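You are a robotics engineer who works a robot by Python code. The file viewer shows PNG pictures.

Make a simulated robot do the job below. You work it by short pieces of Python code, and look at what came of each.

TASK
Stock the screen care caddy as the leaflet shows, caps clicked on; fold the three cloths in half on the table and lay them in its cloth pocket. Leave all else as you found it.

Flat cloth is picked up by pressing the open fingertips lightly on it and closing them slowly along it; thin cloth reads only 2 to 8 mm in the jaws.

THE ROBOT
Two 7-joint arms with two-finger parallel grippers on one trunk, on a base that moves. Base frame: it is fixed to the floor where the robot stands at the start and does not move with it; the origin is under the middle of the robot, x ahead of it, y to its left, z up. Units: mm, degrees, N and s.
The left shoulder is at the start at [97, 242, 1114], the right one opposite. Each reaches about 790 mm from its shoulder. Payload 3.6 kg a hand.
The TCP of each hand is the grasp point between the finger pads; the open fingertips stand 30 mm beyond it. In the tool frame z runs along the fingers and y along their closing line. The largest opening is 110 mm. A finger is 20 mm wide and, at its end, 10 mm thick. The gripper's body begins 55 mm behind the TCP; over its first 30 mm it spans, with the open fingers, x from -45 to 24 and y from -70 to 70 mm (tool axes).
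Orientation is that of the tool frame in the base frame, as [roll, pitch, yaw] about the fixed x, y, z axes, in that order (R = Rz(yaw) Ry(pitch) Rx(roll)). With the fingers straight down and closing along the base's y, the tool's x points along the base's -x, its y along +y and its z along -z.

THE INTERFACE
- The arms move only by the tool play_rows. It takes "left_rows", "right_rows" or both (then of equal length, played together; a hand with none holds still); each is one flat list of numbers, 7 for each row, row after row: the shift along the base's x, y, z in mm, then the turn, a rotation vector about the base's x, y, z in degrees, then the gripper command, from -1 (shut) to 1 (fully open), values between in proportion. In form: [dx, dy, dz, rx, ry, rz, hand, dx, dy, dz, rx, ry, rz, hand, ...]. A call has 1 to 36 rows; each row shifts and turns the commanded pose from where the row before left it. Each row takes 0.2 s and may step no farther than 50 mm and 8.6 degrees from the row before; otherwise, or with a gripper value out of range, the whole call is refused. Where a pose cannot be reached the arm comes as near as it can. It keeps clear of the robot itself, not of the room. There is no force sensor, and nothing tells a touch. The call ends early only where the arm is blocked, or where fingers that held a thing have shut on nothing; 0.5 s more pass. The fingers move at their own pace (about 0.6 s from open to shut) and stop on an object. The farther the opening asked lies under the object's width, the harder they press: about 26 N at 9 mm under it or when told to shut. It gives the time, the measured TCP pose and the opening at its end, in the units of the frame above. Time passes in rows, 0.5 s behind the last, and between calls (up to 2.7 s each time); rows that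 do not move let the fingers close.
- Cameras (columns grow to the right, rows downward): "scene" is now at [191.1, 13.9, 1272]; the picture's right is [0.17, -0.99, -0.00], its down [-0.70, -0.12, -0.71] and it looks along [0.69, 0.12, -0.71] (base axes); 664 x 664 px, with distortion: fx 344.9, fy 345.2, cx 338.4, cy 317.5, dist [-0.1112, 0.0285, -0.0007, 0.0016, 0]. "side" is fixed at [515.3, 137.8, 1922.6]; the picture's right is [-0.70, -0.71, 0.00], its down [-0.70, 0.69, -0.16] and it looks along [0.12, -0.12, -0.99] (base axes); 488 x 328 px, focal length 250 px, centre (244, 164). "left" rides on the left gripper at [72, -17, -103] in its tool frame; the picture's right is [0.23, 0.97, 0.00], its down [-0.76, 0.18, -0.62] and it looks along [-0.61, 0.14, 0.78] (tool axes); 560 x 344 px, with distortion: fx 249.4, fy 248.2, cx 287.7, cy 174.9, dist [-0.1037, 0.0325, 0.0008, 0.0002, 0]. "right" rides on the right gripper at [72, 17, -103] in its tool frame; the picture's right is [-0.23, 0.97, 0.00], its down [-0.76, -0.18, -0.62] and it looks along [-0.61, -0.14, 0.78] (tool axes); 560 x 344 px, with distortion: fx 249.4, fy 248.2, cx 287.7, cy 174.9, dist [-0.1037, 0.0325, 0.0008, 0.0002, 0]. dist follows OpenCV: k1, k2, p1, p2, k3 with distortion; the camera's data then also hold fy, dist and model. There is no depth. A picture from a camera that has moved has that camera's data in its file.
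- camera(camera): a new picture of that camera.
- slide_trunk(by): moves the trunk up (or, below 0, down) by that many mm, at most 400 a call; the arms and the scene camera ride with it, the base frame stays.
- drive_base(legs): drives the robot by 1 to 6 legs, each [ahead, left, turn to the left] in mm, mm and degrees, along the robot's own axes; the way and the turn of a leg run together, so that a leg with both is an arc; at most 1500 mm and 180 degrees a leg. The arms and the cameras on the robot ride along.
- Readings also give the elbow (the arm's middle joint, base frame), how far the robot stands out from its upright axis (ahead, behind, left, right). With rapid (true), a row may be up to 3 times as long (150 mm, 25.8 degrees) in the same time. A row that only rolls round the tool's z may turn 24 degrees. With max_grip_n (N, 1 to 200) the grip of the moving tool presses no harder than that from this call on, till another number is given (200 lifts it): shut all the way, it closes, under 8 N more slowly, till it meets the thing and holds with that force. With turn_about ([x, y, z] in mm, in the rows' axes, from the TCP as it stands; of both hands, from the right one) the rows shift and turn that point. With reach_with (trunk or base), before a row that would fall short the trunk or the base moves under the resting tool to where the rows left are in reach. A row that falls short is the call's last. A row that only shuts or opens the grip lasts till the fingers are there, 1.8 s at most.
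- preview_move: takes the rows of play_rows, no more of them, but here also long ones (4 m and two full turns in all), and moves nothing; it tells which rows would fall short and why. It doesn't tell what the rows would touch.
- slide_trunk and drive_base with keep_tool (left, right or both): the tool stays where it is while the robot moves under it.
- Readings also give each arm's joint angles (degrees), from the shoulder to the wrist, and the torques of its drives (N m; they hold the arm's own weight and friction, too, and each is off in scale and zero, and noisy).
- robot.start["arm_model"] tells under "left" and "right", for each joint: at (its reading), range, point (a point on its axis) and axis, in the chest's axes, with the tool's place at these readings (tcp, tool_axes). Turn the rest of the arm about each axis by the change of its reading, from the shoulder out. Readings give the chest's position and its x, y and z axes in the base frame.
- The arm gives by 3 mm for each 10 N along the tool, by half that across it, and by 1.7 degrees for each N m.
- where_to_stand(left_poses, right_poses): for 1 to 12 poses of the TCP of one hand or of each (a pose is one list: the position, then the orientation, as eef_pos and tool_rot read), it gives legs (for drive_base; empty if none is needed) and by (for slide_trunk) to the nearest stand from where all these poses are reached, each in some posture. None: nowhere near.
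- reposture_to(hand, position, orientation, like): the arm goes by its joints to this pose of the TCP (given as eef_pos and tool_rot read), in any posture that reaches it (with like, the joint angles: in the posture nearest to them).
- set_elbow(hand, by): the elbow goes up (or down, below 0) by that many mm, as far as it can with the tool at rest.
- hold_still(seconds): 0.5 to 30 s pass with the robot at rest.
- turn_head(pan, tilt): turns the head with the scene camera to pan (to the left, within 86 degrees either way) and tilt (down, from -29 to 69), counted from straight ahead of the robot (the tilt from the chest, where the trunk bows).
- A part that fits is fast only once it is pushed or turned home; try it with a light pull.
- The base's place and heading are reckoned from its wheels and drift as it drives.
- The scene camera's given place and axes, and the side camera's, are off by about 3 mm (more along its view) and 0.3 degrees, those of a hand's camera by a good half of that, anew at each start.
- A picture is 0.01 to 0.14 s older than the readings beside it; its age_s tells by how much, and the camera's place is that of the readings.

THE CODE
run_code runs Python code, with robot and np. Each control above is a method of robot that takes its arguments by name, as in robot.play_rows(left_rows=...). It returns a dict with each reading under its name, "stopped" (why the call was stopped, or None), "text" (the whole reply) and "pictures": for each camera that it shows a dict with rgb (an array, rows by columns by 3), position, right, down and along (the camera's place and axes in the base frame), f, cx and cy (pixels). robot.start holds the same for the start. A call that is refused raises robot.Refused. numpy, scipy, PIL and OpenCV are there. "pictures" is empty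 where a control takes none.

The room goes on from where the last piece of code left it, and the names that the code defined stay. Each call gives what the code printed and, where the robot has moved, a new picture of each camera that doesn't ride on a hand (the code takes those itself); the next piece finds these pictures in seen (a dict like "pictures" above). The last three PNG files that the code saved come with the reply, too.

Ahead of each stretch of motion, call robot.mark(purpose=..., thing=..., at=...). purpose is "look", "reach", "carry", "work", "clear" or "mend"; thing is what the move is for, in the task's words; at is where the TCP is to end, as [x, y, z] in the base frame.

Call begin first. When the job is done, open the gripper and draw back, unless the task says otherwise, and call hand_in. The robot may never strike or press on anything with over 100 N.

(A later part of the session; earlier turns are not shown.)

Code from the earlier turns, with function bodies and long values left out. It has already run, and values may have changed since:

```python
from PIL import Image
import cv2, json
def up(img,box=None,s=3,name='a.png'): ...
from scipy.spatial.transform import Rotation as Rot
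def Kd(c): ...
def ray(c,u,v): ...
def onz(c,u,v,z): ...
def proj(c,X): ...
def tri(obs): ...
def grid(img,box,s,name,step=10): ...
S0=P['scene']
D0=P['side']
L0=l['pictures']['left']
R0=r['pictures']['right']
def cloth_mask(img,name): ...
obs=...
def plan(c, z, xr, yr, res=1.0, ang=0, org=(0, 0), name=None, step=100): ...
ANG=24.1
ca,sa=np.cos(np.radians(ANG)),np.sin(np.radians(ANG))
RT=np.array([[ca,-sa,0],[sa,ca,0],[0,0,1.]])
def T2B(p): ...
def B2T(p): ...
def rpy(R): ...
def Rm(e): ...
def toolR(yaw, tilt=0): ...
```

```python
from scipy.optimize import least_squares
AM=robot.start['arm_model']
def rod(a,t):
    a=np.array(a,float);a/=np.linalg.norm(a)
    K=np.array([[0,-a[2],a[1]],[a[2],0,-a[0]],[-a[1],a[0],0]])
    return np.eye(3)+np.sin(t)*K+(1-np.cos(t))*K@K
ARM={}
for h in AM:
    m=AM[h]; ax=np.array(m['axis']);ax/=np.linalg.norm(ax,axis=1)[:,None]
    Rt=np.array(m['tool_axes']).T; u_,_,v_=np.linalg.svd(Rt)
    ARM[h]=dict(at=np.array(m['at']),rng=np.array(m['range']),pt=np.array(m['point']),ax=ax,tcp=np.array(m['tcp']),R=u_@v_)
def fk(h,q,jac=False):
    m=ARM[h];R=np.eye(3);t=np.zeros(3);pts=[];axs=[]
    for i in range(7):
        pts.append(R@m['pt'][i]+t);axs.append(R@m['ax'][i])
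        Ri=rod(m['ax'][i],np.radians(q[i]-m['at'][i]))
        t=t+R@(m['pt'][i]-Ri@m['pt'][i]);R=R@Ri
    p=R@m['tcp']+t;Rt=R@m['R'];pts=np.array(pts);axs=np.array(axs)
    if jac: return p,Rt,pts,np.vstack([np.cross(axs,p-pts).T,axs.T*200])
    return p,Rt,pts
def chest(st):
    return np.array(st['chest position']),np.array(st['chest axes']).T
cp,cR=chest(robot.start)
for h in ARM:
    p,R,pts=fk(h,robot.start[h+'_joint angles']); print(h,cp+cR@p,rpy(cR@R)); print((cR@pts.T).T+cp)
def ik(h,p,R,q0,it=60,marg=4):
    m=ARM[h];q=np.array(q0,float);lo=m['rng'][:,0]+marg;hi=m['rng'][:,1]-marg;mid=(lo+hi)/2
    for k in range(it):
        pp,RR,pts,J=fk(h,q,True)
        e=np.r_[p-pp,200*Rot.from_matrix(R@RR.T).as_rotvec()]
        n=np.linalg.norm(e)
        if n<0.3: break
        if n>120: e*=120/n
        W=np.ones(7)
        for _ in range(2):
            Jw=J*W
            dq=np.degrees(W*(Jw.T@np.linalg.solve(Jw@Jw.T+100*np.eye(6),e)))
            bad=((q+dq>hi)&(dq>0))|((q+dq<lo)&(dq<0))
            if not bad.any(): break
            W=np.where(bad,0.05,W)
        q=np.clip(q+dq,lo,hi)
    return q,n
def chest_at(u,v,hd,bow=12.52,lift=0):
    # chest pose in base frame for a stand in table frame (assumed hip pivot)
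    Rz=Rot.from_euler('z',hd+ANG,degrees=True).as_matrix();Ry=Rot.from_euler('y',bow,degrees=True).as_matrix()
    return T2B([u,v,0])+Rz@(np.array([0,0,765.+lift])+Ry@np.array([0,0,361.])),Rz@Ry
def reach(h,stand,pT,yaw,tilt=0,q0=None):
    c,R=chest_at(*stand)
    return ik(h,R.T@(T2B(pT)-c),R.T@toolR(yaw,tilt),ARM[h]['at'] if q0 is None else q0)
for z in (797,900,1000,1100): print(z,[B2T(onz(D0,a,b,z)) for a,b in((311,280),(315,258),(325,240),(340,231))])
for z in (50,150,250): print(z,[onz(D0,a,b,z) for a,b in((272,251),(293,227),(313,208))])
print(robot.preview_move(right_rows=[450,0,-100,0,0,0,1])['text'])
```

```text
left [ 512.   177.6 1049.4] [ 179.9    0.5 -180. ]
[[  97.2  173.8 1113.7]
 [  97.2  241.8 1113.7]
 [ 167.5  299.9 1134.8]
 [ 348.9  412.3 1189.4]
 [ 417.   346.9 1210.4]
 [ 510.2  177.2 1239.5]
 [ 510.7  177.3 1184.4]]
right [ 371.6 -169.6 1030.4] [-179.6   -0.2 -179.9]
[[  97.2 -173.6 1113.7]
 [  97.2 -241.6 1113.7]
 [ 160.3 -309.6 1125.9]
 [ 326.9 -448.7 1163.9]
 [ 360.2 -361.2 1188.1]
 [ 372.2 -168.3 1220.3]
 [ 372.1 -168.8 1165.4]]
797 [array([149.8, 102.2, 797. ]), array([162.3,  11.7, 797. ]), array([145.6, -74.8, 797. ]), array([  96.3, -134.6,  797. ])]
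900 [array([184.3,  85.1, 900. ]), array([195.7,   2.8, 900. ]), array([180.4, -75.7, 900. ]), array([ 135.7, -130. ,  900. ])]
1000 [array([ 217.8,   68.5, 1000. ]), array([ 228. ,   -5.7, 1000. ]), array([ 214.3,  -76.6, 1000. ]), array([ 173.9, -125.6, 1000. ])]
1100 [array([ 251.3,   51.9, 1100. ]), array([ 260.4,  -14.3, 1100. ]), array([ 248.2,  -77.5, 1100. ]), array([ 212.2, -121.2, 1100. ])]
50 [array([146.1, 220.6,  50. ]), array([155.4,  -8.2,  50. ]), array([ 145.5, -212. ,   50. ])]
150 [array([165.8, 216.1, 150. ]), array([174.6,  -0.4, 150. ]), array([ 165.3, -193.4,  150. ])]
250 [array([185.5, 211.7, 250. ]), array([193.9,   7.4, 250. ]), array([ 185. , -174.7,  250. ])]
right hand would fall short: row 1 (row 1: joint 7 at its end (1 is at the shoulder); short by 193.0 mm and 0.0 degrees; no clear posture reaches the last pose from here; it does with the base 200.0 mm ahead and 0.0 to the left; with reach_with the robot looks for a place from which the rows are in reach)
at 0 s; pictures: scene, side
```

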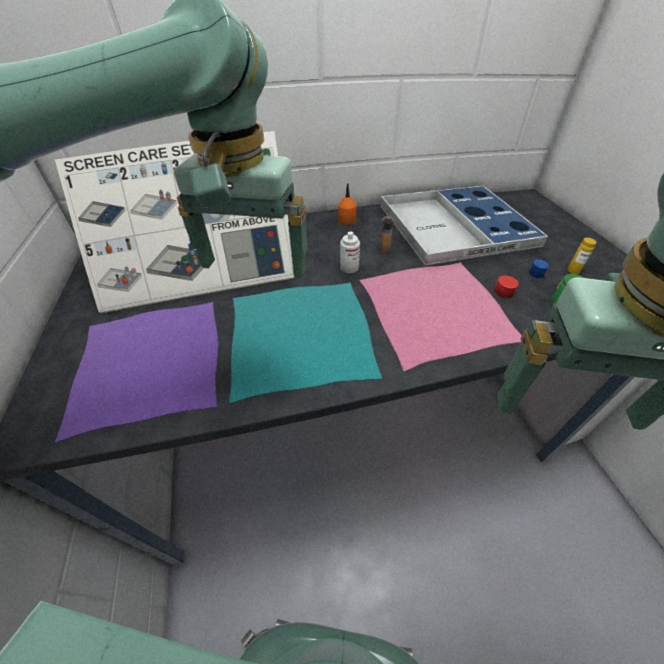

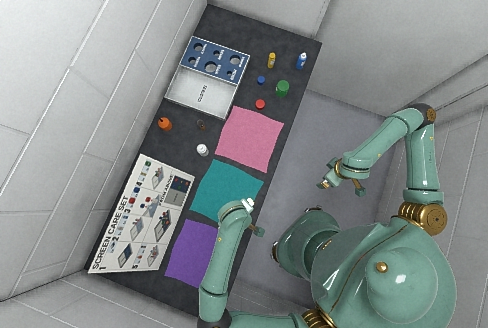

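```python
TG={'blueB':[520,-812,865],'blueBup':[520,-812,980],'red':[629,-547,835],'bluecap':[667,-662,835],'yel':[655,-762,865],'green':[560,-660,862],
'white':[786,-245,865],'blower':[998,-297,862],'brush':[837,-348,862],'hs':[1008,-632,868],'ha':[1008,-707,868],'ha_up':[1008,-707,950],'hb':[817,-635,865]}
def table(h,stand,tilt=0,keys=None,yaws=range(-150,181,30)):
    print(h,stand,'tilt',tilt)
    for k in keys or TG:
        s=''
        for y in yaws:
            q,n=reach(h,stand,TG[k],y,tilt)
            s+=(f' {y:4d}[{q[3]:3.0f},{q[6]:4.0f}]' if n<1 else '')
        print(f'  {k:8s}',s)
table('right',(280,-440,25))
table('right',(260,-480,10,28))
table('left',(260,-480,0,28))
```

```text
right (280, -440, 25) tilt 0
  blueB    
  blueBup  
  red      
  bluecap  
  yel      
  green    
  white     -150[ 82,  16] -120[ 82, -14]  -90[ 82, -40]  -60[ 82, -67]  -30[ 82, -94]    0[ 82,-122]   30[ 82,-150]
  blower   
  brush     -150[ 92,   6] -120[ 92, -20]  -90[ 92, -46]  -60[ 92, -73]  -30[ 92,-101]    0[ 92,-129]   30[ 92,-157]  180[ 92,  55]
  hs        -150[ 64, -34] -120[ 64, -62]  -90[ 64, -91]  -60[ 64,-120]  -30[ 64,-149]  120[ 64, -93]  180[ 64,  -3]
  ha        -150[ 61, -41] -120[ 61, -70]  -90[ 60, -99]  -60[ 61,-129]  -30[ 60,-158]  150[ 61,  18]  180[ 60, -17]
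  ha_up     -150[ 61, -48] -120[ 62, -77]  -90[ 61,-106]  -60[ 61,-135]  -30[ 61,-165]  120[ 61, -85]  150[ 61,  13]  180[ 62, -19]
  hb        -150[120,   0] -120[120, -29]  -90[120, -59]  -60[120, -89]  -30[120,-118]    0[120,-148]  180[120,  29]
right (260, -480, 10, 28) tilt 0
  blueB    
  blueBup  
  red      
  bluecap  
  yel      
  green    
  white     -150[ 67,  12] -120[ 67, -16]  -90[ 67, -43]  -60[ 67, -70]  -30[ 67, -98]    0[ 67,-126]   30[ 67,-154]
  blower   
  brush     -150[ 83,   6] -120[ 83, -20]  -90[ 83, -47]  -60[ 83, -74]  -30[ 83,-102]    0[ 83,-130]   30[ 83,-158]  150[ 83,  75]
  hs        -150[ 70, -31] -120[ 70, -59]  -90[ 70, -87]  -60[ 70,-116]  -30[ 70,-144]    0[ 70,-168]  150[ 70,  26]  180[ 70,  14]
  ha        -150[ 71, -37] -120[ 71, -66]  -90[ 71, -94]  -60[ 71,-123]  -30[ 71,-151]  150[ 71,  20]  180[ 71,   7]
  ha_up     -150[ 69, -44] -120[ 69, -72]  -90[ 69,-100]  -60[ 69,-129]  -30[ 69,-158]   90[ 69, -12]  150[ 69,  15]  180[ 69,   0]
  hb        -150[124,  -2] -120[124, -30]  -90[124, -58]  -60[124, -86]  -30[124,-114]    0[124,-142]   30[124,-168]  180[124,  52]
left (260, -480, 0, 28) tilt 0
  blueB    
  blueBup  
  red       -150[117,  25] -120[117,  48]  -90[117,  73]  -60[117,  99]  -30[117, 126]    0[117, 153]   30[117, 160]  180[117,  -3]
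  bluecap  
  yel      
  green    
  white     -150[123, -23] -120[123,  -2]  -90[123,  22]  -60[123,  48]  -30[123,  75]    0[123, 102]   30[123, 130]   60[123, 158]  180[123, -50]
  blower    -150[ 57, -67] -120[ 57, -37]  -90[ 57, -10]  -60[ 57,  18]  -30[ 57,  46]    0[ 57,  74]   30[ 57, 101]   60[ 57, 129]   90[ 57, 157]  120[ 57, 168]  180[ 57, -97]
  brush     -150[107, -18] -120[107,   6]  -90[107,  30]  -60[107,  55]  -30[106,  81]    0[106, 108]   30[107, 135]   60[107, 162]   90[107, 165]  180[107, -50]
  hs       
  ha       
  ha_up    
  hb        -150[ 63, -36] -120[ 63,  -3]  -90[ 63,  32]  -60[ 63,  60]  -30[ 63,  87]    0[ 63, 114]   30[ 63, 141]   60[ 63, 166]  180[ 63, -57]
at 0 s; pictures: none, as the robot has not moved
```

```python
grid(D0,(0,0,488,328),3,'a.png',20)
grid(S0,(0,0,664,400),2,'b.png',20)
```

```text
at 0 s; pictures: a.png, b.png
```

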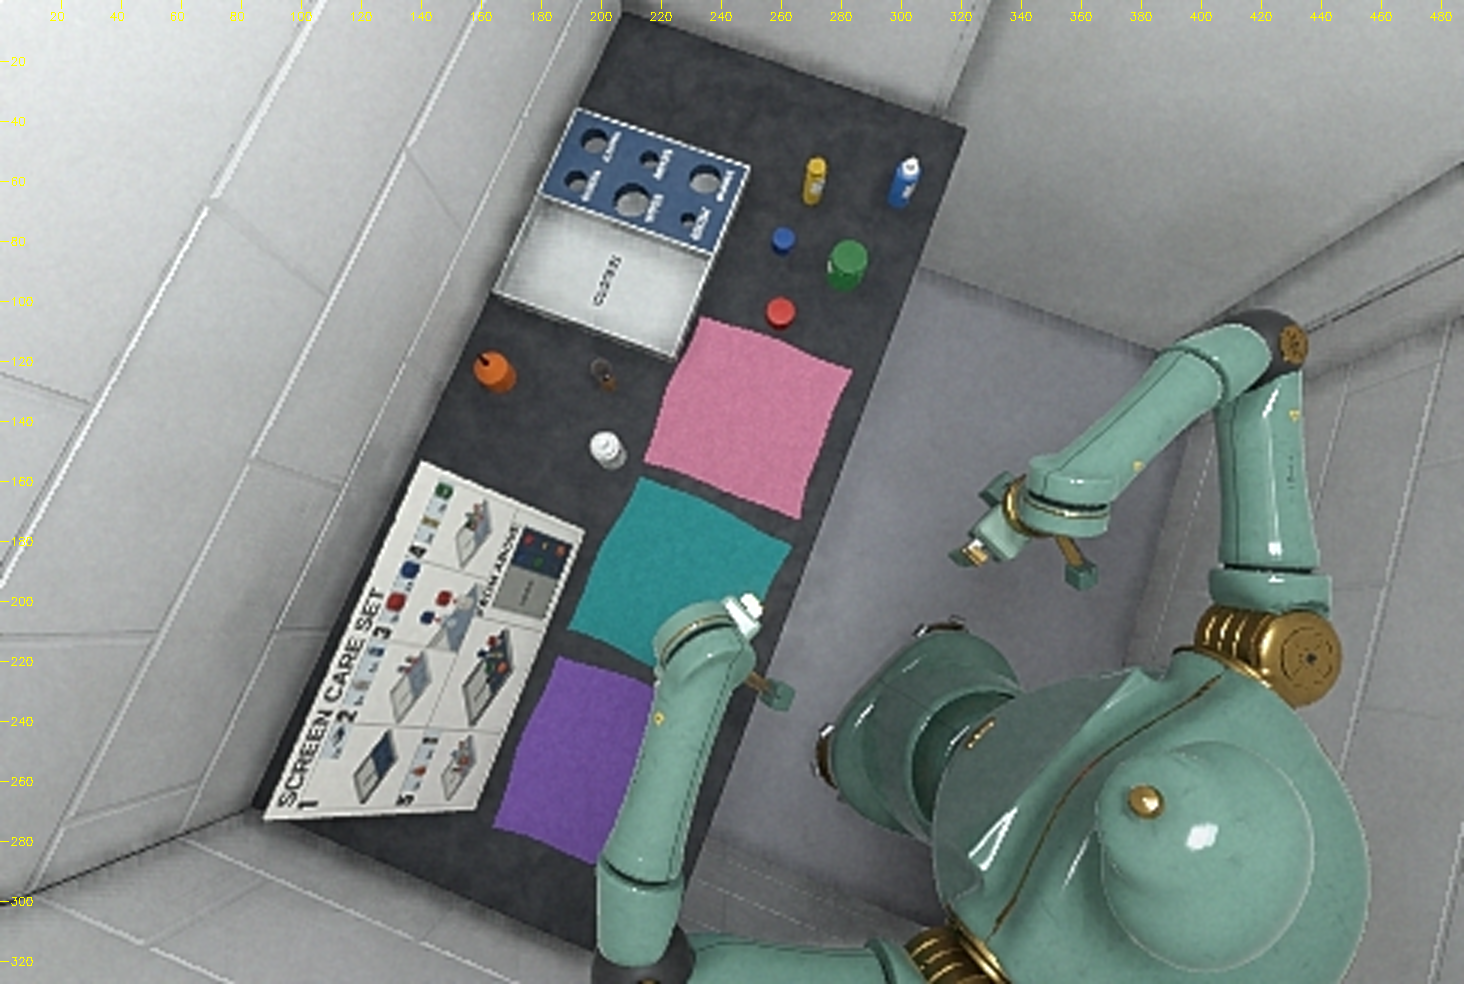

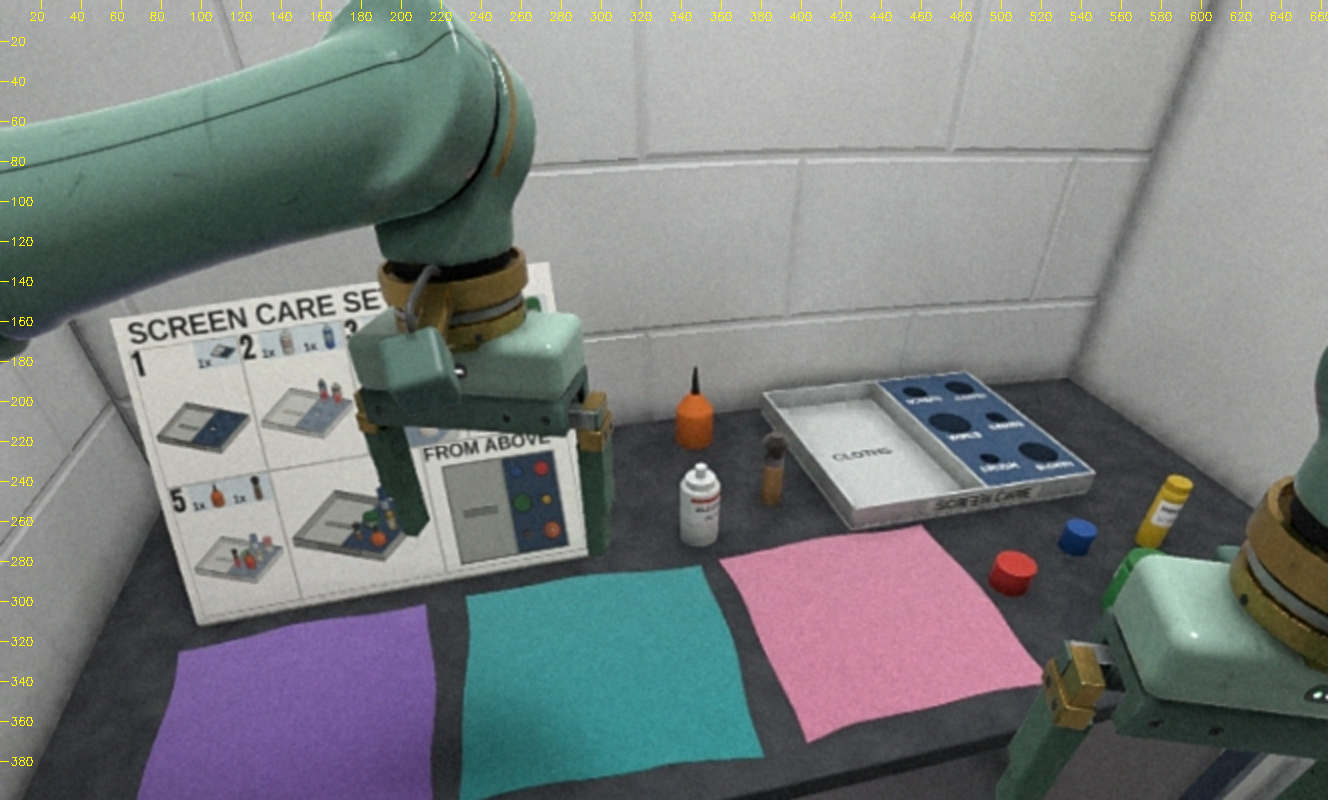

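```python
for a,b in [((401,79),(135,48)),((394,157),(162,83)),((322,78),(109,97)),((322,78),(69,66)),((475,74),(69,66)),((401,79),(83,151)),((322,78),(83,151)),((401,79),(109,97)),((475,74),(135,48)),((394,157),(109,97)),((516,150),(162,83)),((535,189),(207.5,3.5)),((275,131),(140,153.5)),((55,159.5),(87.5,272.5)),((99,312),(158,269)),((294,277),(194.5,176))]:
    X,e=tri([(S0,*a),(D0,*b)]);print(a,b,B2T(X),e)
for p in [(321.5,42),(207.5,3.5),(84,268),(230,292),(305,88),(260,21)]: print(p,B2T(onz(D0,*p,797)))
for p in [(305,88),(385,118),(372,215),(395,125),(232,292),(300,305)]: print('floor',p,B2T(onz(D0,*p,0)))
for p in [(185,563),(541,461),(537,455),(178,400+130)]: print('floorS',p,B2T(onz(S0,*p,0)))
print(B2T(D0['position']))
up(S0,(420,330,664,560),4,'a.png')
```

```text
(401, 79) (135, 48) [1086.1 -454.8 1117.2] [3.4, 3.4]
(394, 157) (162, 83) [1030.2 -431.1  946. ] [1.5, 1.5]
(322, 78) (109, 97) [1083.3 -255.8 1126.1] [1.5, 1.5]
(322, 78) (69, 66) [1294.2 -308.8 1092.7] [10.2, 10.2]
(475, 74) (69, 66) [1040.8 -415.8 1202.8] [183.2, 183.2]
(401, 79) (83, 151) [ 913.5 -205.6 1211.3] [167.2, 167.2]
(322, 78) (83, 151) [1024.1 -148.9 1156.8] [92.8, 92.8]
(401, 79) (109, 97) [1033.2 -333.2 1139.3] [88.1, 88.1]
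(475, 74) (135, 48) [1024.3 -516.  1141.9] [82.0, 82.0]
(394, 157) (109, 97) [1183.6 -389.4  912.9] [97.8, 97.8]
(516, 150) (162, 83) [ 877.8 -492.3 1049.7] [137.4, 137.4]
(535, 189) (207.5, 3.5) [1071.1 -971.4  792.2] [0.6, 0.6]
(275, 131) (140, 153.5) [ 933.6 -122.  1059.9] [0.9, 0.9]
(55, 159.5) (87.5, 272.5) [ 924.3  300.5 1060.5] [0.4, 0.4]
(99, 312) (158, 269) [771.  295.6 801.6] [0.9, 0.9]
(294, 277) (194.5, 176) [ 783.7 -122.1  797.7] [5.0, 5.0]
(321.5, 42) [ 457.9 -971.4  797. ]
(207.5, 3.5) [1069.1 -967.   797. ]
(84, 268) [1068.3  406.9  797. ]
(230, 292) [452.1 270.4 797. ]
(305, 88) [ 455.2 -710.8  797. ]
(260, 21) [ 783.8 -970.3  797. ]
floor (305, 88) [  404.6 -1154.1    -0. ]
floor (385, 118) [ -278.6 -1143.      0. ]
floor (372, 215) [-397.8 -369.1    0. ]
floor (395, 125) [ -369.3 -1115.3     0. ]
floor (232, 292) [385.9 516.5   0. ]
floor (300, 305) [-97.7 421.7  -0. ]
floorS (185, 563) [458.1 370.    0. ]
floorS (541, 461) [ 467.  -935.6    0. ]
floorS (537, 455) [ 492.3 -934.8    0. ]
floorS (178, 530) [563.2 395.3   0. ]
[ 526.7  -84.6 1922.6]
at 0 s; pictures: a.png
```

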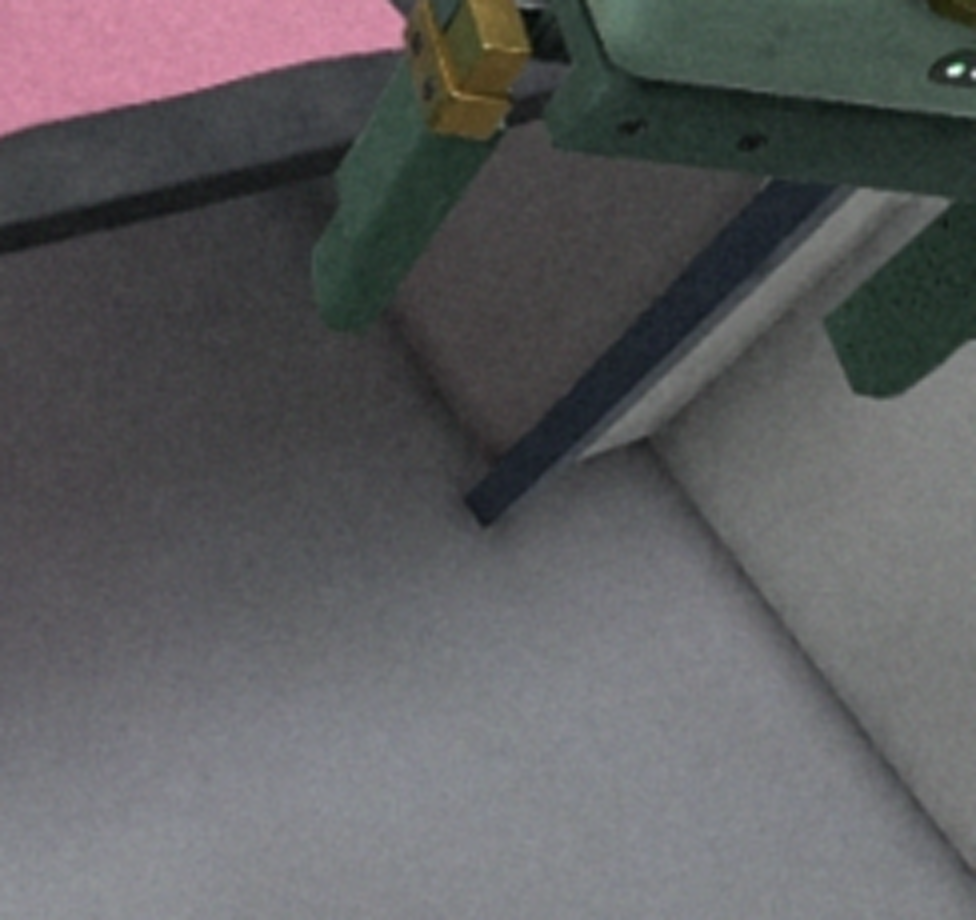

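```python
def stand_for(sh,hd):
    a=np.radians(hd); 
    return (sh[0]-(97.2*np.cos(a)+241.6*np.sin(a)), sh[1]-(97.2*np.sin(a)-241.6*np.cos(a)), hd)
TG.update(red=[629,-547,832],bluecap=[667,-662,832],ha_cap=[1000,-707,905],ha_capup=[1000,-707,960],hw=[913,-634,865],hsw=[914,-709,865],hsw_up=[914,-709,960],hbl=[817,-709,865],greenup=[560,-660,930])
for hd in (0,12):
  st=stand_for((395,-475),hd);print(st)
  table('right',st,30,yaws=range(-105,61,15))
table('right',st,0,['green','greenup','hw','yel','hsw','hsw_up','brush','hb'],yaws=range(-105,61,15))
```

```text
(np.float64(297.8), np.float64(-233.4), 0)
right (np.float64(297.8), np.float64(-233.4), 0) tilt 30
  blueB     -105[132, -76]  -90[135, -83]  -75[136,-109]  -60[136,-132]  -45[134,-135]  -30[131,-167]  -15[126,-168]    0[121,-145]   15[115,-146]   30[109,-148]   45[104,-151]   60[ 99,-128]
  blueBup   -105[134,-106]  -90[137,-127]  -75[139,-135]  -60[138,-155]  -45[136,-166]   45[106,  51]   60[101,-121]
  red       -105[135, -39]  -90[140, -40]   60[138,-168]
  bluecap   -105[124, -60]  -90[129, -64]  -15[138,-127]    0[135,-147]   15[131,-168]   30[126,-165]   45[121,-158]   60[116,-122]
  yel       -105[119, -84]  -90[124, -91]  -75[128, -96]  -60[130,-105]  -45[131,-126]  -30[129,-142]  -15[127,-163]    0[122,-168]   15[117,-135]   30[111,-136]   45[105,-109]   60[ 99,-117]
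  green       30[140,-168]   60[131,-136]
  white     -105[ 67, -57]  -90[ 74, -64]  -75[ 81, -71]  -60[ 88, -77]  -45[ 95, -84]  -30[102, -88]  -15[108, -96]    0[112,-105]   15[115,-115]   30[116,-138]   45[115,-155]   60[112,-159]
  blower     -45[ 29,-120]  -30[ 47,-125]  -15[ 56,-133]    0[ 62,-145]   15[ 64,-160]
  brush     -105[ 71, -66]  -90[ 78, -73]  -75[ 86, -79]  -60[ 93, -80]  -45[100, -88]  -30[106, -97]  -15[110,-107]    0[113,-118]   15[114,-137]   30[113,-153]   45[111,-164]
  hs         -75[ 26,-121]  -60[ 45,-125]  -45[ 55,-133]  -30[ 60,-145]  -15[ 62,-160]
  ha         -60[ 34,-134]  -45[ 46,-142]  -30[ 51,-155]  -15[ 51,-168]
  ha_up      -60[ 39,-140]  -45[ 49,-148]  -30[ 54,-161]
  hb        -105[ 92, -81]  -90[ 99, -85]  -75[105, -94]  -60[110, -91]  -45[114,-112]  -30[116,-123]  -15[116,-136]    0[115,-152]   15[111,-168]
  ha_cap     -75[ 25,-130]  -60[ 44,-134]  -45[ 52,-143]  -30[ 57,-156]  -15[ 57,-168]
  ha_capup   -75[ 27,-134]  -60[ 45,-139]  -45[ 53,-148]  -30[ 57,-160]
  hw        -105[ 58, -93]  -90[ 69, -98]  -75[ 77,-104]  -60[ 84,-112]  -45[ 89,-120]  -30[ 92,-131]  -15[ 93,-145]    0[ 92,-163]
  hsw       -105[ 50,-100]  -90[ 62,-104]  -75[ 71,-110]  -60[ 78,-118]  -45[ 83,-128]  -30[ 85,-140]  -15[ 85,-156]
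  hsw_up    -105[ 54,-109]  -90[ 65,-114]  -75[ 74,-120]  -60[ 81,-128]  -45[ 85,-138]  -30[ 87,-150]  -15[ 87,-165]   45[ 63, -69]   60[ 50,  67]
  hbl       -105[ 87, -88]  -90[ 94, -95]  -75[100,-102]  -60[105,-110]  -45[108,-119]  -30[109,-131]  -15[108,-146]    0[105,-167]
  greenup  
(np.float64(249.69258870710343), np.float64(-258.8885560101987), 12)
right (np.float64(249.69258870710343), np.float64(-258.8885560101987), 12) tilt 30
  blueB     -105[132, -87]  -90[135, -94]  -75[136,-104]  -60[136, -89]  -45[134, -93]  -30[131,-121]  -15[126,-168]    0[121,-138]   15[115,-143]   30[109,-148]   45[104,-146]   60[ 99,-135]
  blueBup   -105[134,-110]  -90[137,-123]  -75[139,-147]    0[123,-102]   15[117,-122]   30[111,-133]
  red       -105[135, -37]  -90[140, -43]
  bluecap   -105[124, -60]  -75[134, -71]  -60[137, -69]  -15[138,-128]    0[135,-149]   15[131,-168]   30[126,-167]   45[121,-158]   60[116,-155]
  yel       -105[119, -82]  -90[124, -84]  -75[128, -87]  -60[130,-100]  -45[131,-132]  -30[129,-149]  -15[127,-166]    0[122,-167]   15[117,-134]   30[111,-132]   45[105,-109]
  green       30[140,-168]   45[135,-166]   60[131,-135]
  white     -105[ 67, -58]  -90[ 74, -65]  -75[ 81, -72]  -60[ 88, -78]  -45[ 95, -85]  -30[102, -88]  -15[108, -97]    0[112,-107]   15[115,-119]   30[116,-137]   45[115,-154]   60[112,-164]
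  blower     -45[ 29,-120]  -30[ 47,-124]  -15[ 56,-133]    0[ 62,-144]   15[ 64,-160]
  brush     -105[ 71, -66]  -90[ 78, -73]  -75[ 86, -79]  -60[ 93, -78]  -45[100, -85]  -30[106, -94]  -15[110,-104]    0[113,-123]   15[114,-136]   30[113,-151]   45[111,-166]
  hs         -75[ 27,-121]  -60[ 45,-124]  -45[ 55,-132]  -30[ 61,-143]  -15[ 62,-157]
  ha         -60[ 34,-133]  -45[ 46,-141]  -30[ 50,-153]  -15[ 51,-168]
  ha_up      -60[ 39,-139]  -45[ 49,-148]  -30[ 54,-160]
  hb        -105[ 92, -80]  -90[ 99, -82]  -75[105, -90]  -60[110,-101]  -45[114,-110]  -30[116,-120]  -15[116,-133]    0[115,-150]   15[111,-168]   45[100,-117]   60[ 94, -99]
  ha_cap     -75[ 25,-129]  -60[ 44,-133]  -45[ 52,-142]  -30[ 57,-154]  -15[ 57,-168]
  ha_capup   -75[ 27,-134]  -60[ 45,-138]  -45[ 53,-147]  -30[ 57,-159]
  hw        -105[ 58, -92]  -90[ 69, -97]  -75[ 77,-103]  -60[ 84,-110]  -45[ 89,-118]  -30[ 92,-128]  -15[ 93,-142]    0[ 92,-160]
  hsw       -105[ 50, -99]  -90[ 62,-103]  -75[ 71,-108]  -60[ 78,-116]  -45[ 83,-125]  -30[ 85,-137]  -15[ 85,-153]
  hsw_up    -105[ 54,-110]  -90[ 65,-115]  -75[ 74,-121]  -60[ 81,-128]  -45[ 85,-137]  -30[ 87,-149]  -15[ 87,-162]
  hbl       -105[ 87, -86]  -90[ 94, -92]  -75[100, -99]  -60[105,-108]  -45[108,-117]  -30[109,-129]  -15[108,-146]    0[105,-167]   30[ 95, -83]   45[ 88,-109]   60[ 80,-105]
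  greenup  
right (np.float64(249.69258870710343), np.float64(-258.8885560101987), 12) tilt 0
  green    
  greenup  
  hw        -105[ 62, -92]  -90[ 62,-107]  -75[ 62,-121]  -60[ 62,-136]  -45[ 62,-150]  -30[ 62,-165]
  yel       -105[110, -93]  -90[110,-108]  -75[110,-124]  -60[110,-139]  -45[110,-154]  -30[110,-167]
  hsw       -105[ 48,-106]  -90[ 48,-120]  -75[ 48,-135]  -60[ 48,-150]  -45[ 48,-165]
  hsw_up    -105[ 49,-113]  -90[ 49,-128]  -75[ 49,-142]  -60[ 49,-157]  -45[ 49,-168]
  brush     -105[ 91, -51]  -90[ 91, -65]  -75[ 91, -78]  -60[ 91, -92]  -45[ 91,-106]  -30[ 91,-120]  -15[ 91,-134]    0[ 91,-148]   15[ 91,-163]
  hb        -105[ 93, -77]  -90[ 93, -92]  -75[ 93,-107]  -60[ 93,-121]  -45[ 93,-136]  -30[ 93,-151]  -15[ 93,-166]
at 0 s; pictures: none, as the robot has not moved
```

```python
def prev(h,pB,R,st=None):
    st=st or robot.start
    p0=np.array(st[h+'_eef_pos']);R0_=Rm(st[h+'_tool_rot'])
    rv=np.degrees(Rot.from_matrix(R@R0_.T).as_rotvec())
    return robot.preview_move(**{h+'_rows':[*map(float,np.array(pB)-p0),*map(float,rv),1]})['text']
Rv=toolR(-60-ANG,0)
for x,z in[(660,900),(700,900),(740,900),(780,900),(820,900),(860,900),(700,750),(800,750),(900,750),(700,600),(800,600),(900,600),(600,1300),(660,1300),(700,1300),(600,1500),(660,1500)]:
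    print(x,z,prev('right',[x,-242,z],Rv))
```

```text
660 900 every row is in reach
700 900 every row is in reach
740 900 right hand would fall short: row 1 (row 1: the arm is stretched; short by 42.0 mm and 6.0 degrees; the last pose is in reach with the trunk moved by -100.0 mm; with reach_with the robot looks for a place from which the rows are in reach)
780 900 right hand would fall short: row 1 (row 1: the arm is stretched; short by 85.0 mm and 12.0 degrees; no clear posture reaches the last pose from here; it does with the base 100.0 mm ahead and 0.0 to the left and the trunk moved by -150.0; with reach_with the robot looks for a place from which the rows are in reach)
820 900 right hand would fall short: row 1 (row 1: the arm is stretched; short by 126.0 mm and 16.0 degrees; no clear posture reaches the last pose from here; it does with the base 200.0 mm ahead and 0.0 to the left; with reach_with the robot looks for a place from which the rows are in reach)
860 900 right hand would fall short: row 1 (row 1: the arm is stretched; short by 168.0 mm and 19.0 degrees; no clear posture reaches the last pose from here; it does with the base 200.0 mm ahead and 0.0 to the left and the trunk moved by -150.0; with reach_with the robot looks for a place from which the rows are in reach)
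700 750 right hand would fall short: row 1 (row 1: the arm is stretched; short by 28.0 mm and 4.0 degrees; the last pose is in reach with the trunk moved by -150.0 mm; with reach_with the robot looks for a place from which the rows are in reach)
800 750 right hand would fall short: row 1 (row 1: the arm is stretched; short by 132.0 mm and 15.0 degrees; no clear posture reaches the last pose from here; it does with the base 100.0 mm ahead and 0.0 to the left and the trunk moved by -150.0; with reach_with the robot looks for a place from which the rows are in reach)
900 750 right hand would fall short: row 1 (row 1: the arm is stretched; short by 232.0 mm and 23.0 degrees; no clear posture reaches the last pose from here; it does with the base 200.0 mm ahead and 0.0 to the left and the trunk moved by -150.0; with reach_with the robot looks for a place from which the rows are in reach)
700 600 right hand would fall short: row 1 (row 1: the arm is stretched; short by 90.0 mm and 9.0 degrees; the last pose is in reach with the trunk moved by -200.0 mm; with reach_with the robot looks for a place from which the rows are in reach)
800 600 right hand would fall short: row 1 (row 1: the arm is stretched; short by 187.0 mm and 18.0 degrees; no clear posture reaches the last pose from here; it does with the base 200.0 mm ahead and 0.0 to the left and the trunk moved by -150.0; with reach_with the robot looks for a place from which the rows are in reach)
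900 600 right hand would fall short: row 1 (row 1: joint 4 at its end (1 is at the shoulder); short by 283.0 mm and 24.0 degrees; no clear posture reaches the last pose from here; it does with the base 300.0 mm ahead and 0.0 to the left and the trunk moved by -150.0; with reach_with the robot looks for a place from which the rows are in reach)
600 1300 right hand would fall short: row 1 (row 1: joint 3, 7 at its end (1 is at the shoulder); short by 36.0 mm and 6.0 degrees; the last pose is in reach with the trunk moved by 100.0 mm; with reach_with the robot looks for a place from which the rows are in reach)
660 1300 right hand would fall short: row 1 (row 1: joint 7 at its end (1 is at the shoulder); short by 89.0 mm and 13.0 degrees; no clear posture reaches the last pose from here; it does with the base 100.0 mm ahead and 0.0 to the left and the trunk moved by 150.0; with reach_with the robot looks for a place from which the rows are in reach)
700 1300 right hand would fall short: row 1 (row 1: joint 7 at its end (1 is at the shoulder); short by 125.0 mm and 17.0 degrees; no clear posture reaches the last pose from here; it does with the base 200.0 mm ahead and 0.0 to the left; with reach_with the robot looks for a place from which the rows are in reach)
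600 1500 right hand would fall short: row 1 (row 1: joint 7 at its end (1 is at the shoulder); short by 228.0 mm and 26.0 degrees; the last pose is in reach with the trunk moved by 400.0 mm; with reach_with the robot looks for a place from which the rows are in reach)
660 1500 right hand would fall short: row 1 (row 1: joint 7 at its end (1 is at the shoulder); short by 263.0 mm and 28.0 degrees; no clear posture reaches the last pose from here; it does with the base 200.0 mm ahead and 0.0 to the left and the trunk moved by 300.0; with reach_with the robot looks for a place from which the rows are in reach)
at 0 s; pictures: scene, side
```

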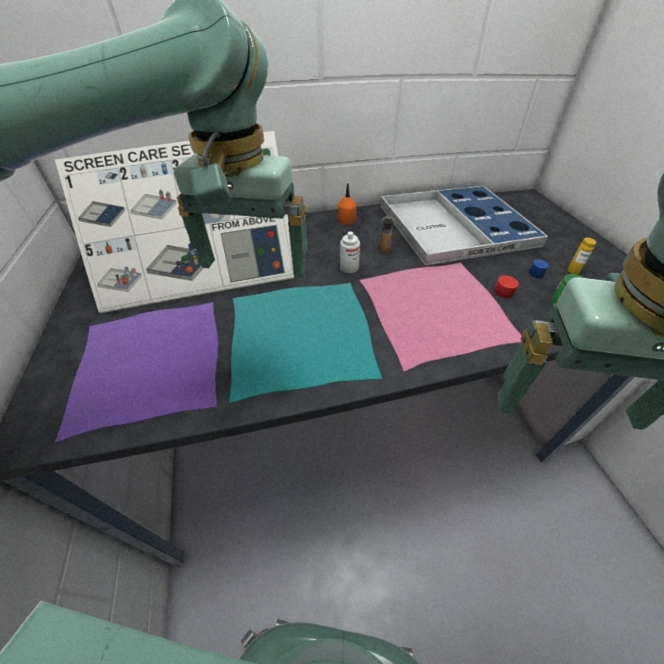

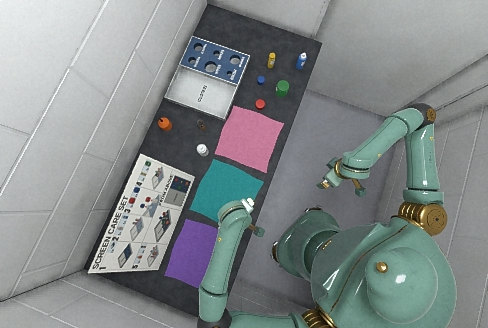

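```python
stA=(268,-205,12)
def virt(pT,yaw,tilt,st=stA):
    Rz=Rot.from_euler('z',st[2]+ANG,degrees=True).as_matrix()
    return Rz.T@(T2B(pT)-T2B([st[0],st[1],0])),Rz.T@toolR(yaw,tilt)
def prevseq(h,seq,st=stA,cur=None):
    cur=cur or robot.start
    p0=np.array(cur[h+'_eef_pos']);R0_=Rm(cur[h+'_tool_rot']);rows=[]
    for pT,y,t in seq:
        p,R=virt(pT,y,t,st) if st else (T2B(pT),toolR(y,t))
        rows+=[*map(float,p-p0),*map(float,np.degrees(Rot.from_matrix(R@R0_.T).as_rotvec())),1];p0,R0_=p,R
    return robot.preview_move(**{h+'_rows':rows})['text']
T=35
white=[([740,-245,930],0,T),([786,-245,866],0,T),([786,-245,970],0,T),([1008,-707,930],-40,T),([1008,-707,868],-40,T),([950,-660,960],-40,T)]
blue=[([540,-780,960],-70,T),([520,-812,866],-70,T),([530,-812,980],-70,T),([1008,-632,930],-35,T),([1008,-632,868],-35,T),([950,-600,960],-35,T)]
red=[([660,-540,900],-110,T),([635,-532,832],-115,T),([660,-560,900],-110,T),([850,-650,950],-60,T),([1000,-700,950],-40,T),([1000,-700,900],-40,T)]
bc=[([680,-640,920],-85,T),([667,-645,832],-85,T),([690,-645,920],-85,T),([1000,-625,950],-35,T),([1000,-625,890],-35,T)]
yel=[([655,-762,950],-80,0),([655,-762,865],-80,0),([655,-762,930],-80,0),([914,-709,930],-80,0),([914,-709,865],-80,0),([900,-709,950],-80,0)]
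gr=[([560,-660,950],-90,0),([560,-660,865],-90,0),([570,-660,930],-90,0),([913,-634,930],-80,0),([913,-634,865],-80,0),([900,-634,950],-80,0)]
br=[([837,-348,950],-60,0),([837,-348,865],-60,0),([837,-348,930],-60,0),([817,-635,930],-75,0),([817,-635,865],-75,0),([817,-635,950],-75,0)]
bl=[([950,-297,930],0,25),([998,-297,862],0,25),([990,-297,930],0,25),([817,-709,930],-45,25),([817,-709,865],-45,25)]
print(prevseq('right',white+blue+red[:1]))
print(prevseq('right',white[3:]+red+bc))
print(prevseq('right',white[3:]+yel+gr))
print(prevseq('right',br+bl))
```

```text
right hand would fall short: row 8, 9 (row 8: joint 2 at its end (1 is at the shoulder); short by 102.0 mm and 0.0 degrees; another posture of the arm reaches the last pose; with reach_with the robot looks for a place from which the rows are in reach)
right hand would fall short: row 10, 11, 12, 13 (row 10: joint 3, 5 at its end (1 is at the shoulder); short by 106.0 mm and 15.0 degrees; another posture of the arm reaches the last pose; with reach_with the robot looks for a place from which the rows are in reach)
every row is in reach
every row is in reach
at 0 s; pictures: scene, side
```

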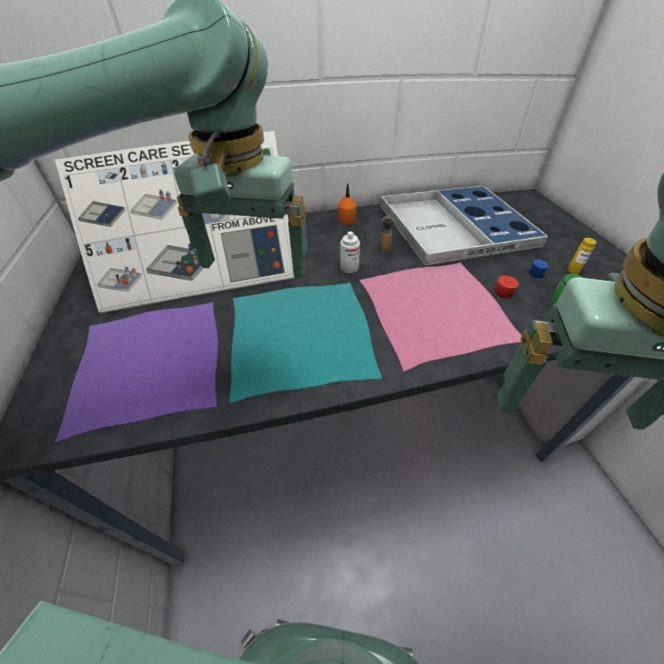

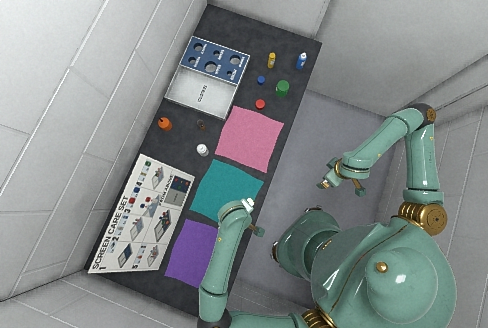

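```python
import re
def short(t):
    return 'ok' if 'every row' in t else re.sub(r'right hand would fall short: |\(1 is at the shoulder\)|; (another|no clear|the last|with reach).*','',t)
def dirv(y): return np.array([np.cos(np.radians(y)),np.sin(np.radians(y)),0])
for st in [(268,-205,12),(272,-170,12),(275,-190,5)]:
  print(st, 'white',short(prevseq('right',white,st)))
  for y in (-70,-100,-125):
    b=[([600,-780,960],y,T),([520,-812,866],y,T),([530,-812,960],y,T),([750,-760,970],(y-35)/2,T),([1008,-632,930],-35,T),([1008,-632,868],-35,T)]
    print('  blue',y,short(prevseq('right',white[3:]+b,st)))
  for y in (-70,-100,-125):
    c=np.array([667,-662,832])-10*dirv(y)
    b=[(c+[20,0,70],y,T),(c,y,T),(c+[20,0,70],y,T),([850,-650,950],(y-35)/2,T),([1000,-625,950],-35,T),([1000,-625,890],-35,T)]
    print('  bcap',y,short(prevseq('right',white[3:]+b,st)))
  for y in (-90,-110,-130):
    c=np.array([629,-547,832])-10*dirv(y)
    b=[(c+[20,0,70],y,T),(c,y,T),(c+[20,0,70],y,T),([850,-650,950],(y-35)/2,T),([1000,-700,950],-40,T),([1000,-700,890],-40,T)]
    print('  rcap',y,short(prevseq('right',white[3:]+b,st)))
```

```text
(268, -205, 12) white ok
  blue -70 row 6 (row 6: joint 2 at its end ; short by 23.0 mm and 0.0 degrees
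  blue -100 ok
  blue -125 row 4, 5, 6, 7, 8 (row 4: joint 3, 5 at its end ; short by 217.0 mm and 49.0 degrees
  bcap -70 ok
  bcap -100 row 4, 5, 6, 7 (row 4: joint 3, 5 at its end ; short by 78.0 mm and 17.0 degrees
  bcap -125 ok
  rcap -90 ok
  rcap -110 ok
  rcap -130 ok
(272, -170, 12) white ok
  blue -70 row 6 (row 6: joint 2 at its end ; short by 15.0 mm and 0.0 degrees
  blue -100 ok
  blue -125 ok
  bcap -70 ok
  bcap -100 row 4, 5, 6, 7 (row 4: joint 5 at its end ; short by 113.0 mm and 25.0 degrees
  bcap -125 row 4, 5 (row 4: joint 3, 5 at its end ; short by 45.0 mm and 14.0 degrees
  rcap -90 row 4, 5, 6, 7 (row 4: joint 3, 5 at its end ; short by 139.0 mm and 21.0 degrees
  rcap -110 ok
  rcap -130 ok
(275, -190, 5) white ok
  blue -70 ok
  blue -100 row 4, 5, 6, 7 (row 4: joint 5 at its end ; short by 166.0 mm and 26.0 degrees
  blue -125 row 4, 5, 6, 7 (row 4: joint 3, 5 at its end ; short by 138.0 mm and 32.0 degrees
  bcap -70 row 4, 5, 6, 7 (row 4: joint 3, 5 at its end ; short by 52.0 mm and 6.0 degrees
  bcap -100 ok
  bcap -125 ok
  rcap -90 ok
  rcap -110 ok
  rcap -130 ok
at 0 s; pictures: scene, side
```

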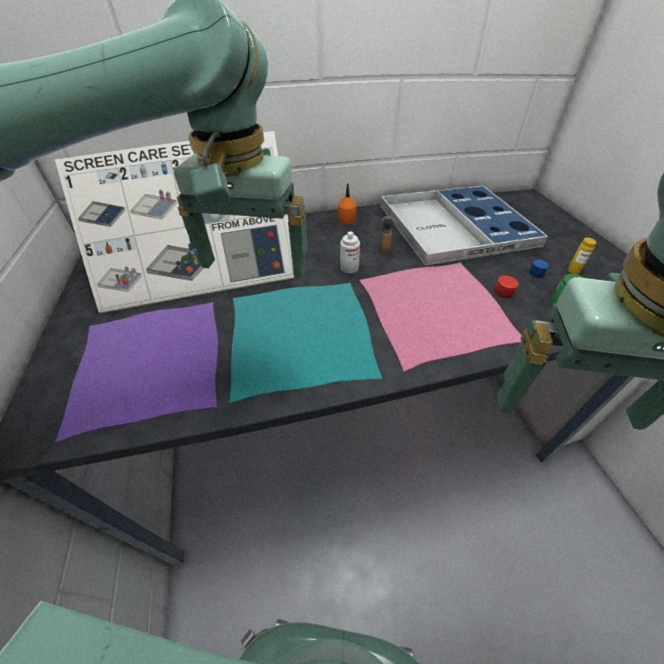

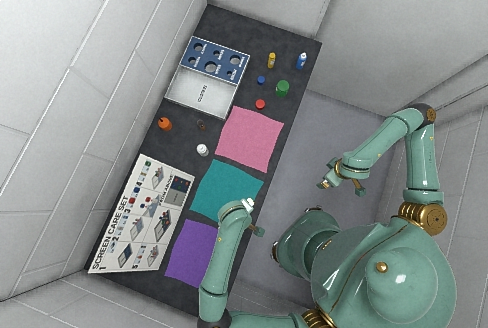

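```python
def geo(h,stand,pT,yaw,tilt,swiv=0):
    c,Rc=chest_at(*stand); sg=1 if h=='left' else -1
    S=c+Rc@np.array([19.3,sg*241.7,0.2]); R=toolR(yaw,tilt); W=T2B(pT)-190*R[:,2]
    d=np.linalg.norm(W-S); 
    if d>600 or d<245: return None
    e=(W-S)/d; a=(313**2-289**2+d*d)/(2*d); r=np.sqrt(313**2-a*a)
    out=np.cross([0,0,1.],e)*sg; out/=np.linalg.norm(out); upv=np.cross(e,out)*sg
    E=S+a*e+r*(np.cos(np.radians(swiv))*out+np.sin(np.radians(swiv))*upv)
    ua=Rc.T@(E-S)/313
    ab=np.degrees(np.arctan2(sg*ua[1],np.hypot(ua[0],ua[2])*(1 if ua[0]-ua[2]>0 else -1)))
    bend=np.degrees(np.arccos((W-E)@R[:,2]/289))
    return dict(d=d,ab=ab,bend=bend,E=B2T(E),W=B2T(W),Eb=E)
def iksw(h,stand,pT,yaw,tilt,swiv=0,q0=None):
    g=geo(h,stand,pT,yaw,tilt,swiv)
    if g is None: return None
    c,Rc=chest_at(*stand); p=Rc.T@(T2B(pT)-c);R=Rc.T@toolR(yaw,tilt);E=Rc.T@(g['Eb']-c)
    def f(q):
        pp,RR,pts=fk(h,q); return np.r_[pp-p,200*Rot.from_matrix(R@RR.T).as_rotvec(),0.1*(pts[3]-E)]
    s=least_squares(f,ARM[h]['at'] if q0 is None else q0)
    q=s.x.copy(); q[[4,6]]=(q[[4,6]]+180)%360-180
    return q
def easy(g): return g is not None and 305<g['d']<578 and g['ab']<70 and 32<g['bend']<108 and (g['E'][1]>-905 or g['E'][0]<430) and g['W'][1]>-880
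items={'white':([786,-245,866],[1008,-707,868]),'blue':([520,-812,866],[1008,-632,868]),'rcap':([629,-547,826],[1008,-707,890]),'bcap':([667,-662,826],[1008,-632,885]),
'yel':([655,-762,865],[914,-709,868]),'green':([560,-660,862],[913,-634,865]),'brush':([837,-348,862],[817,-635,865]),'blower':([998,-297,862],[817,-709,865])}
res=[]
for hd in (0,10):
 for u in (200,230,260):
  for v in (-250,-300,-350,-400,-450):
    st=(u,v,hd); line=''
    for k,(a,b) in items.items():
        best=None
        for t in (0,20,30,40,48):
            if k in('white','blue','rcap','bcap') and t<20: continue
            ya=[y for y in range(-180,180,15) if easy(geo('right',st,a,y,t)) and easy(geo('right',st,np.array(a)+[0,0,60],y,t))]
            yb=[y for y in range(-60,61,15) if easy(geo('right',st,b,y,t))]
            if ya and yb: best=t;break
        line+=f' {k}:{best if best is not None else "--":>2}'
    print(st,line)
```

```text
(200, -250, 0)  white:-- blue:-- rcap:-- bcap:-- yel:30 green:-- brush: 0 blower:--
(200, -300, 0)  white:-- blue:-- rcap:-- bcap:-- yel:30 green:20 brush: 0 blower:--
(200, -350, 0)  white:-- blue:-- rcap:-- bcap:-- yel:20 green:20 brush:20 blower:--
(200, -400, 0)  white:-- blue:-- rcap:-- bcap:-- yel:20 green:20 brush:20 blower:--
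(200, -450, 0)  white:-- blue:-- rcap:48 bcap:-- yel:20 green:20 brush:30 blower:--
(230, -250, 0)  white:-- blue:-- rcap:-- bcap:48 yel:-- green:-- brush: 0 blower:48
(230, -300, 0)  white:48 blue:-- rcap:48 bcap:40 yel:20 green:-- brush: 0 blower:--
(230, -350, 0)  white:40 blue:-- rcap:40 bcap:40 yel:20 green:20 brush: 0 blower:--
(230, -400, 0)  white:40 blue:-- rcap:40 bcap:40 yel:-- green:30 brush:20 blower:--
(230, -450, 0)  white:40 blue:-- rcap:40 bcap:40 yel:-- green:-- brush:20 blower:--
(260, -250, 0)  white:40 blue:-- rcap:40 bcap:30 yel:-- green:-- brush: 0 blower:40
(260, -300, 0)  white:40 blue:-- rcap:40 bcap:30 yel:-- green:-- brush: 0 blower:40
(260, -350, 0)  white:30 blue:-- rcap:30 bcap:30 yel:-- green:30 brush: 0 blower:--
(260, -400, 0)  white:30 blue:-- rcap:30 bcap:30 yel:-- green:40 brush: 0 blower:--
(260, -450, 0)  white:30 blue:-- rcap:30 bcap:30 yel:-- green:40 brush:20 blower:--
(200, -250, 10)  white:-- blue:-- rcap:-- bcap:-- yel:-- green:-- brush: 0 blower:40
(200, -300, 10)  white:48 blue:-- rcap:48 bcap:-- yel:-- green:-- brush: 0 blower:48
(200, -350, 10)  white:40 blue:-- rcap:40 bcap:40 yel:-- green:-- brush: 0 blower:--
(200, -400, 10)  white:40 blue:-- rcap:40 bcap:40 yel:-- green:-- brush: 0 blower:--
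(200, -450, 10)  white:40 blue:-- rcap:40 bcap:40 yel:-- green:30 brush:20 blower:--
(230, -250, 10)  white:40 blue:-- rcap:-- bcap:-- yel:-- green:-- brush: 0 blower:48
(230, -300, 10)  white:30 blue:-- rcap:30 bcap:-- yel:-- green:-- brush: 0 blower:40
(230, -350, 10)  white:30 blue:-- rcap:30 bcap:-- yel:-- green:-- brush: 0 blower:40
(230, -400, 10)  white:30 blue:-- rcap:30 bcap:20 yel:-- green:-- brush: 0 blower:--
(230, -450, 10)  white:30 blue:-- rcap:30 bcap:30 yel:-- green:-- brush: 0 blower:--
(260, -250, 10)  white:30 blue:-- rcap:-- bcap:-- yel:-- green:-- brush: 0 blower:--
(260, -300, 10)  white:20 blue:-- rcap:30 bcap:-- yel:-- green:-- brush: 0 blower:40
(260, -350, 10)  white:20 blue:-- rcap:30 bcap:-- yel:-- green:-- brush: 0 blower:30
(260, -400, 10)  white:20 blue:-- rcap:20 bcap:20 yel:-- green:-- brush: 0 blower:40
(260, -450, 10)  white:20 blue:-- rcap:20 bcap:20 yel:-- green:-- brush: 0 blower:--
at 0 s; pictures: none, as the robot has not moved
```

```python
def leg_to(cur,goalT):
    # cur: x,y,heading in base frame; goalT: u,v,hd in table frame
    g=T2B([goalT[0],goalT[1],0])[:2]; th=np.radians(goalT[2]+ANG-cur[2]); a=np.radians(cur[2])
    d=np.array([[np.cos(a),np.sin(a)],[-np.sin(a),np.cos(a)]])@(g-np.array(cur[:2]))
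    if abs(th)>1e-4:
        V=np.array([[np.sin(th),-(1-np.cos(th))],[1-np.cos(th),np.sin(th)]])/th; d=np.linalg.solve(V,d)
    return [float(d[0]),float(d[1]),float(np.degrees(th))]
def base_of(st):
    c,R=chest(st); hd=np.arctan2(R[1,0],R[0,0]); return st['robot x, y, heading'],np.degrees(hd)
def show(st):
    print('t',st['t'],'stopped',st['stopped'])
    for h in('left','right'):
        R=RT.T@Rm(st[h+'_tool_rot'])
        yaw=np.degrees(np.arctan2(-R[0,1],R[1,1])); 
        tl=np.degrees(np.arctan2(R[:2,2]@dirv(yaw)[:2],-R[2,2]))
        print(h,'T',B2T(st[h+'_eef_pos']),'yaw %.1f tilt %.1f roll %.1f'%(yaw,tl,np.degrees(np.arcsin(R[2,1]))),'w',st[h+'_width'],'q',np.round(st[h+'_joint angles']),'elb',B2T(st[h+'_elbow']))
    b=st['robot x, y, heading'];print('base',B2T([b[0],b[1],0])[:2],round(b[2]-ANG,1),'chest',B2T(st['chest position']),'bow %.1f'%np.degrees(np.arcsin(-st['chest axes'][0][2])))
lg=leg_to([0,0,0],(10,-455,0));print(lg)
robot.mark(purpose='reach',thing='blue screen spray bottle',at=[float(x) for x in T2B([383,-625,1030])])
ST=robot.drive_base(legs=[lg]);print(ST['text']);show(ST)
```

```text
[105.54416559896138, -446.16861285486954, 24.1]
t: 2.8
left_eef_pos: [594.9, -40.4, 1048.9]
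left_tool_rot: [179.9, 0.5, -156.6]
left_width: 110.0
left_joint angles: [119.2, 38.3, -89.7, 98.4, 146.1, -121.9, 103.1]
left_joint torques: [14.27, -2.18, 6.26, -1.07, 0.2, -0.19, -0.06]
left_elbow: [351.9, 109.1, 1189.0]
right_eef_pos: [604.5, -414.8, 1030.3]
right_tool_rot: [-179.5, -0.3, -156.4]
right_width: 110.0
right_joint angles: [113.5, 46.6, -78.6, 130.7, -114.6, 124.3, -137.1]
right_joint torques: [11.47, -0.81, 5.35, -1.83, 0.02, 0.05, -0.02]
right_elbow: [674.0, -689.0, 1164.1]
trunk travel left (down, up): [-231.0, 532.0]
robot x, y, heading: [193.6, -409.0, 23.8]
stands out: [570.0, 280.0, 480.0, 520.0]
chest position: [267.4, -376.1, 1117.7]
chest axes: [[0.8955, 0.3887, -0.2168], [-0.3982, 0.9173, -0.0004], [0.1987, 0.0867, 0.9762]]
head pan, tilt: [9.9, 45.1]
t 2.8 stopped None
left T [ 526.5 -279.8 1048.9] yaw -0.7 tilt 0.5 roll 0.1 w 110.0 q [ 119.   38.  -90.   98.  146. -122.  103.] elb [ 365.8  -44.1 1189. ]
right T [ 382.4 -625.5 1030.3] yaw -0.5 tilt -0.3 roll -0.5 w 110.0 q [ 114.   47.  -79.  131. -115.  124. -137.] elb [ 333.9 -904.2 1164.1]
base [   9.7 -452.4] -0.3 chest [  90.5 -452.5 1117.7] bow 12.5
at 3 s; pictures: scene, side
```

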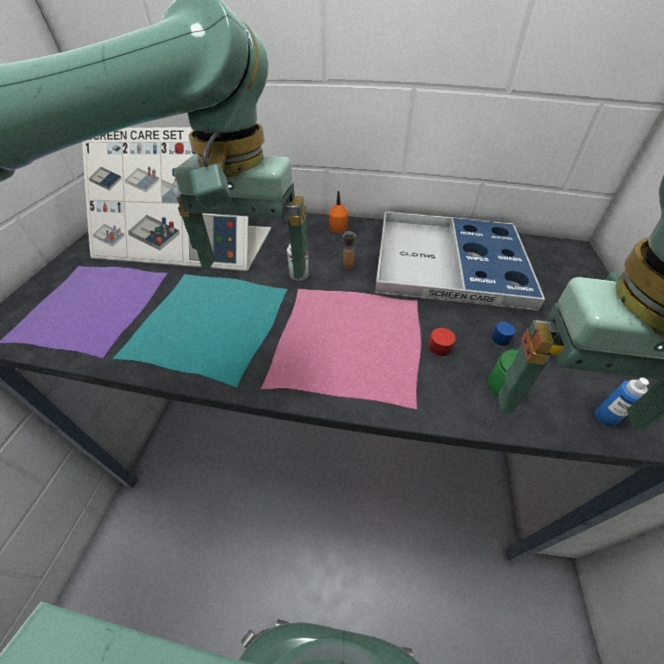

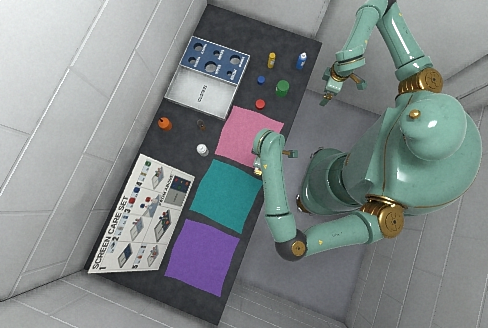

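```python
S1=seen['scene'];D1=seen['side']
grid(S1,(280,180,560,360),5,'a.png')
grid(S1,(470,310,664,440),7,'b.png')
R1=robot.camera(camera='right')['pictures']['right'];up(R1,None,2,'c.png')
for k,v in obs.items(): print(k,proj(S1,tri(v)[0])[0])
```

```text
pinkFR [412.3 298.8]
pinkFL [293.2 286.9]
pinkNR [412.3 408.9]
pinkNL [255.3 388.1]
tealFR [282.9 287.3]
tealNR [232.3 386.5]
tealNL [108.1 358.6]
tealFL [183.1 273.7]
cadFL [380.  210.7]
cadFR [507.9 222.2]
cadNR [539.5 297.4]
cadNL [370.5 280.5]
redtop [437.5 334.6]
bluetop [499.6 326.6]
yeltop [570.  315.9]
whitenoz [290.  238.8]
blowtip [333.3 190.2]
brushtop [343.6 233.6]
h_screen [465. 227.]
h_alc [494.7 230. ]
h_wipes [470.1 248.3]
h_swabs [502.5 251.2]
h_brush [475.9 272.9]
h_blow [510.5 276.4]
at 3 s; pictures: a.png, b.png, c.png
```

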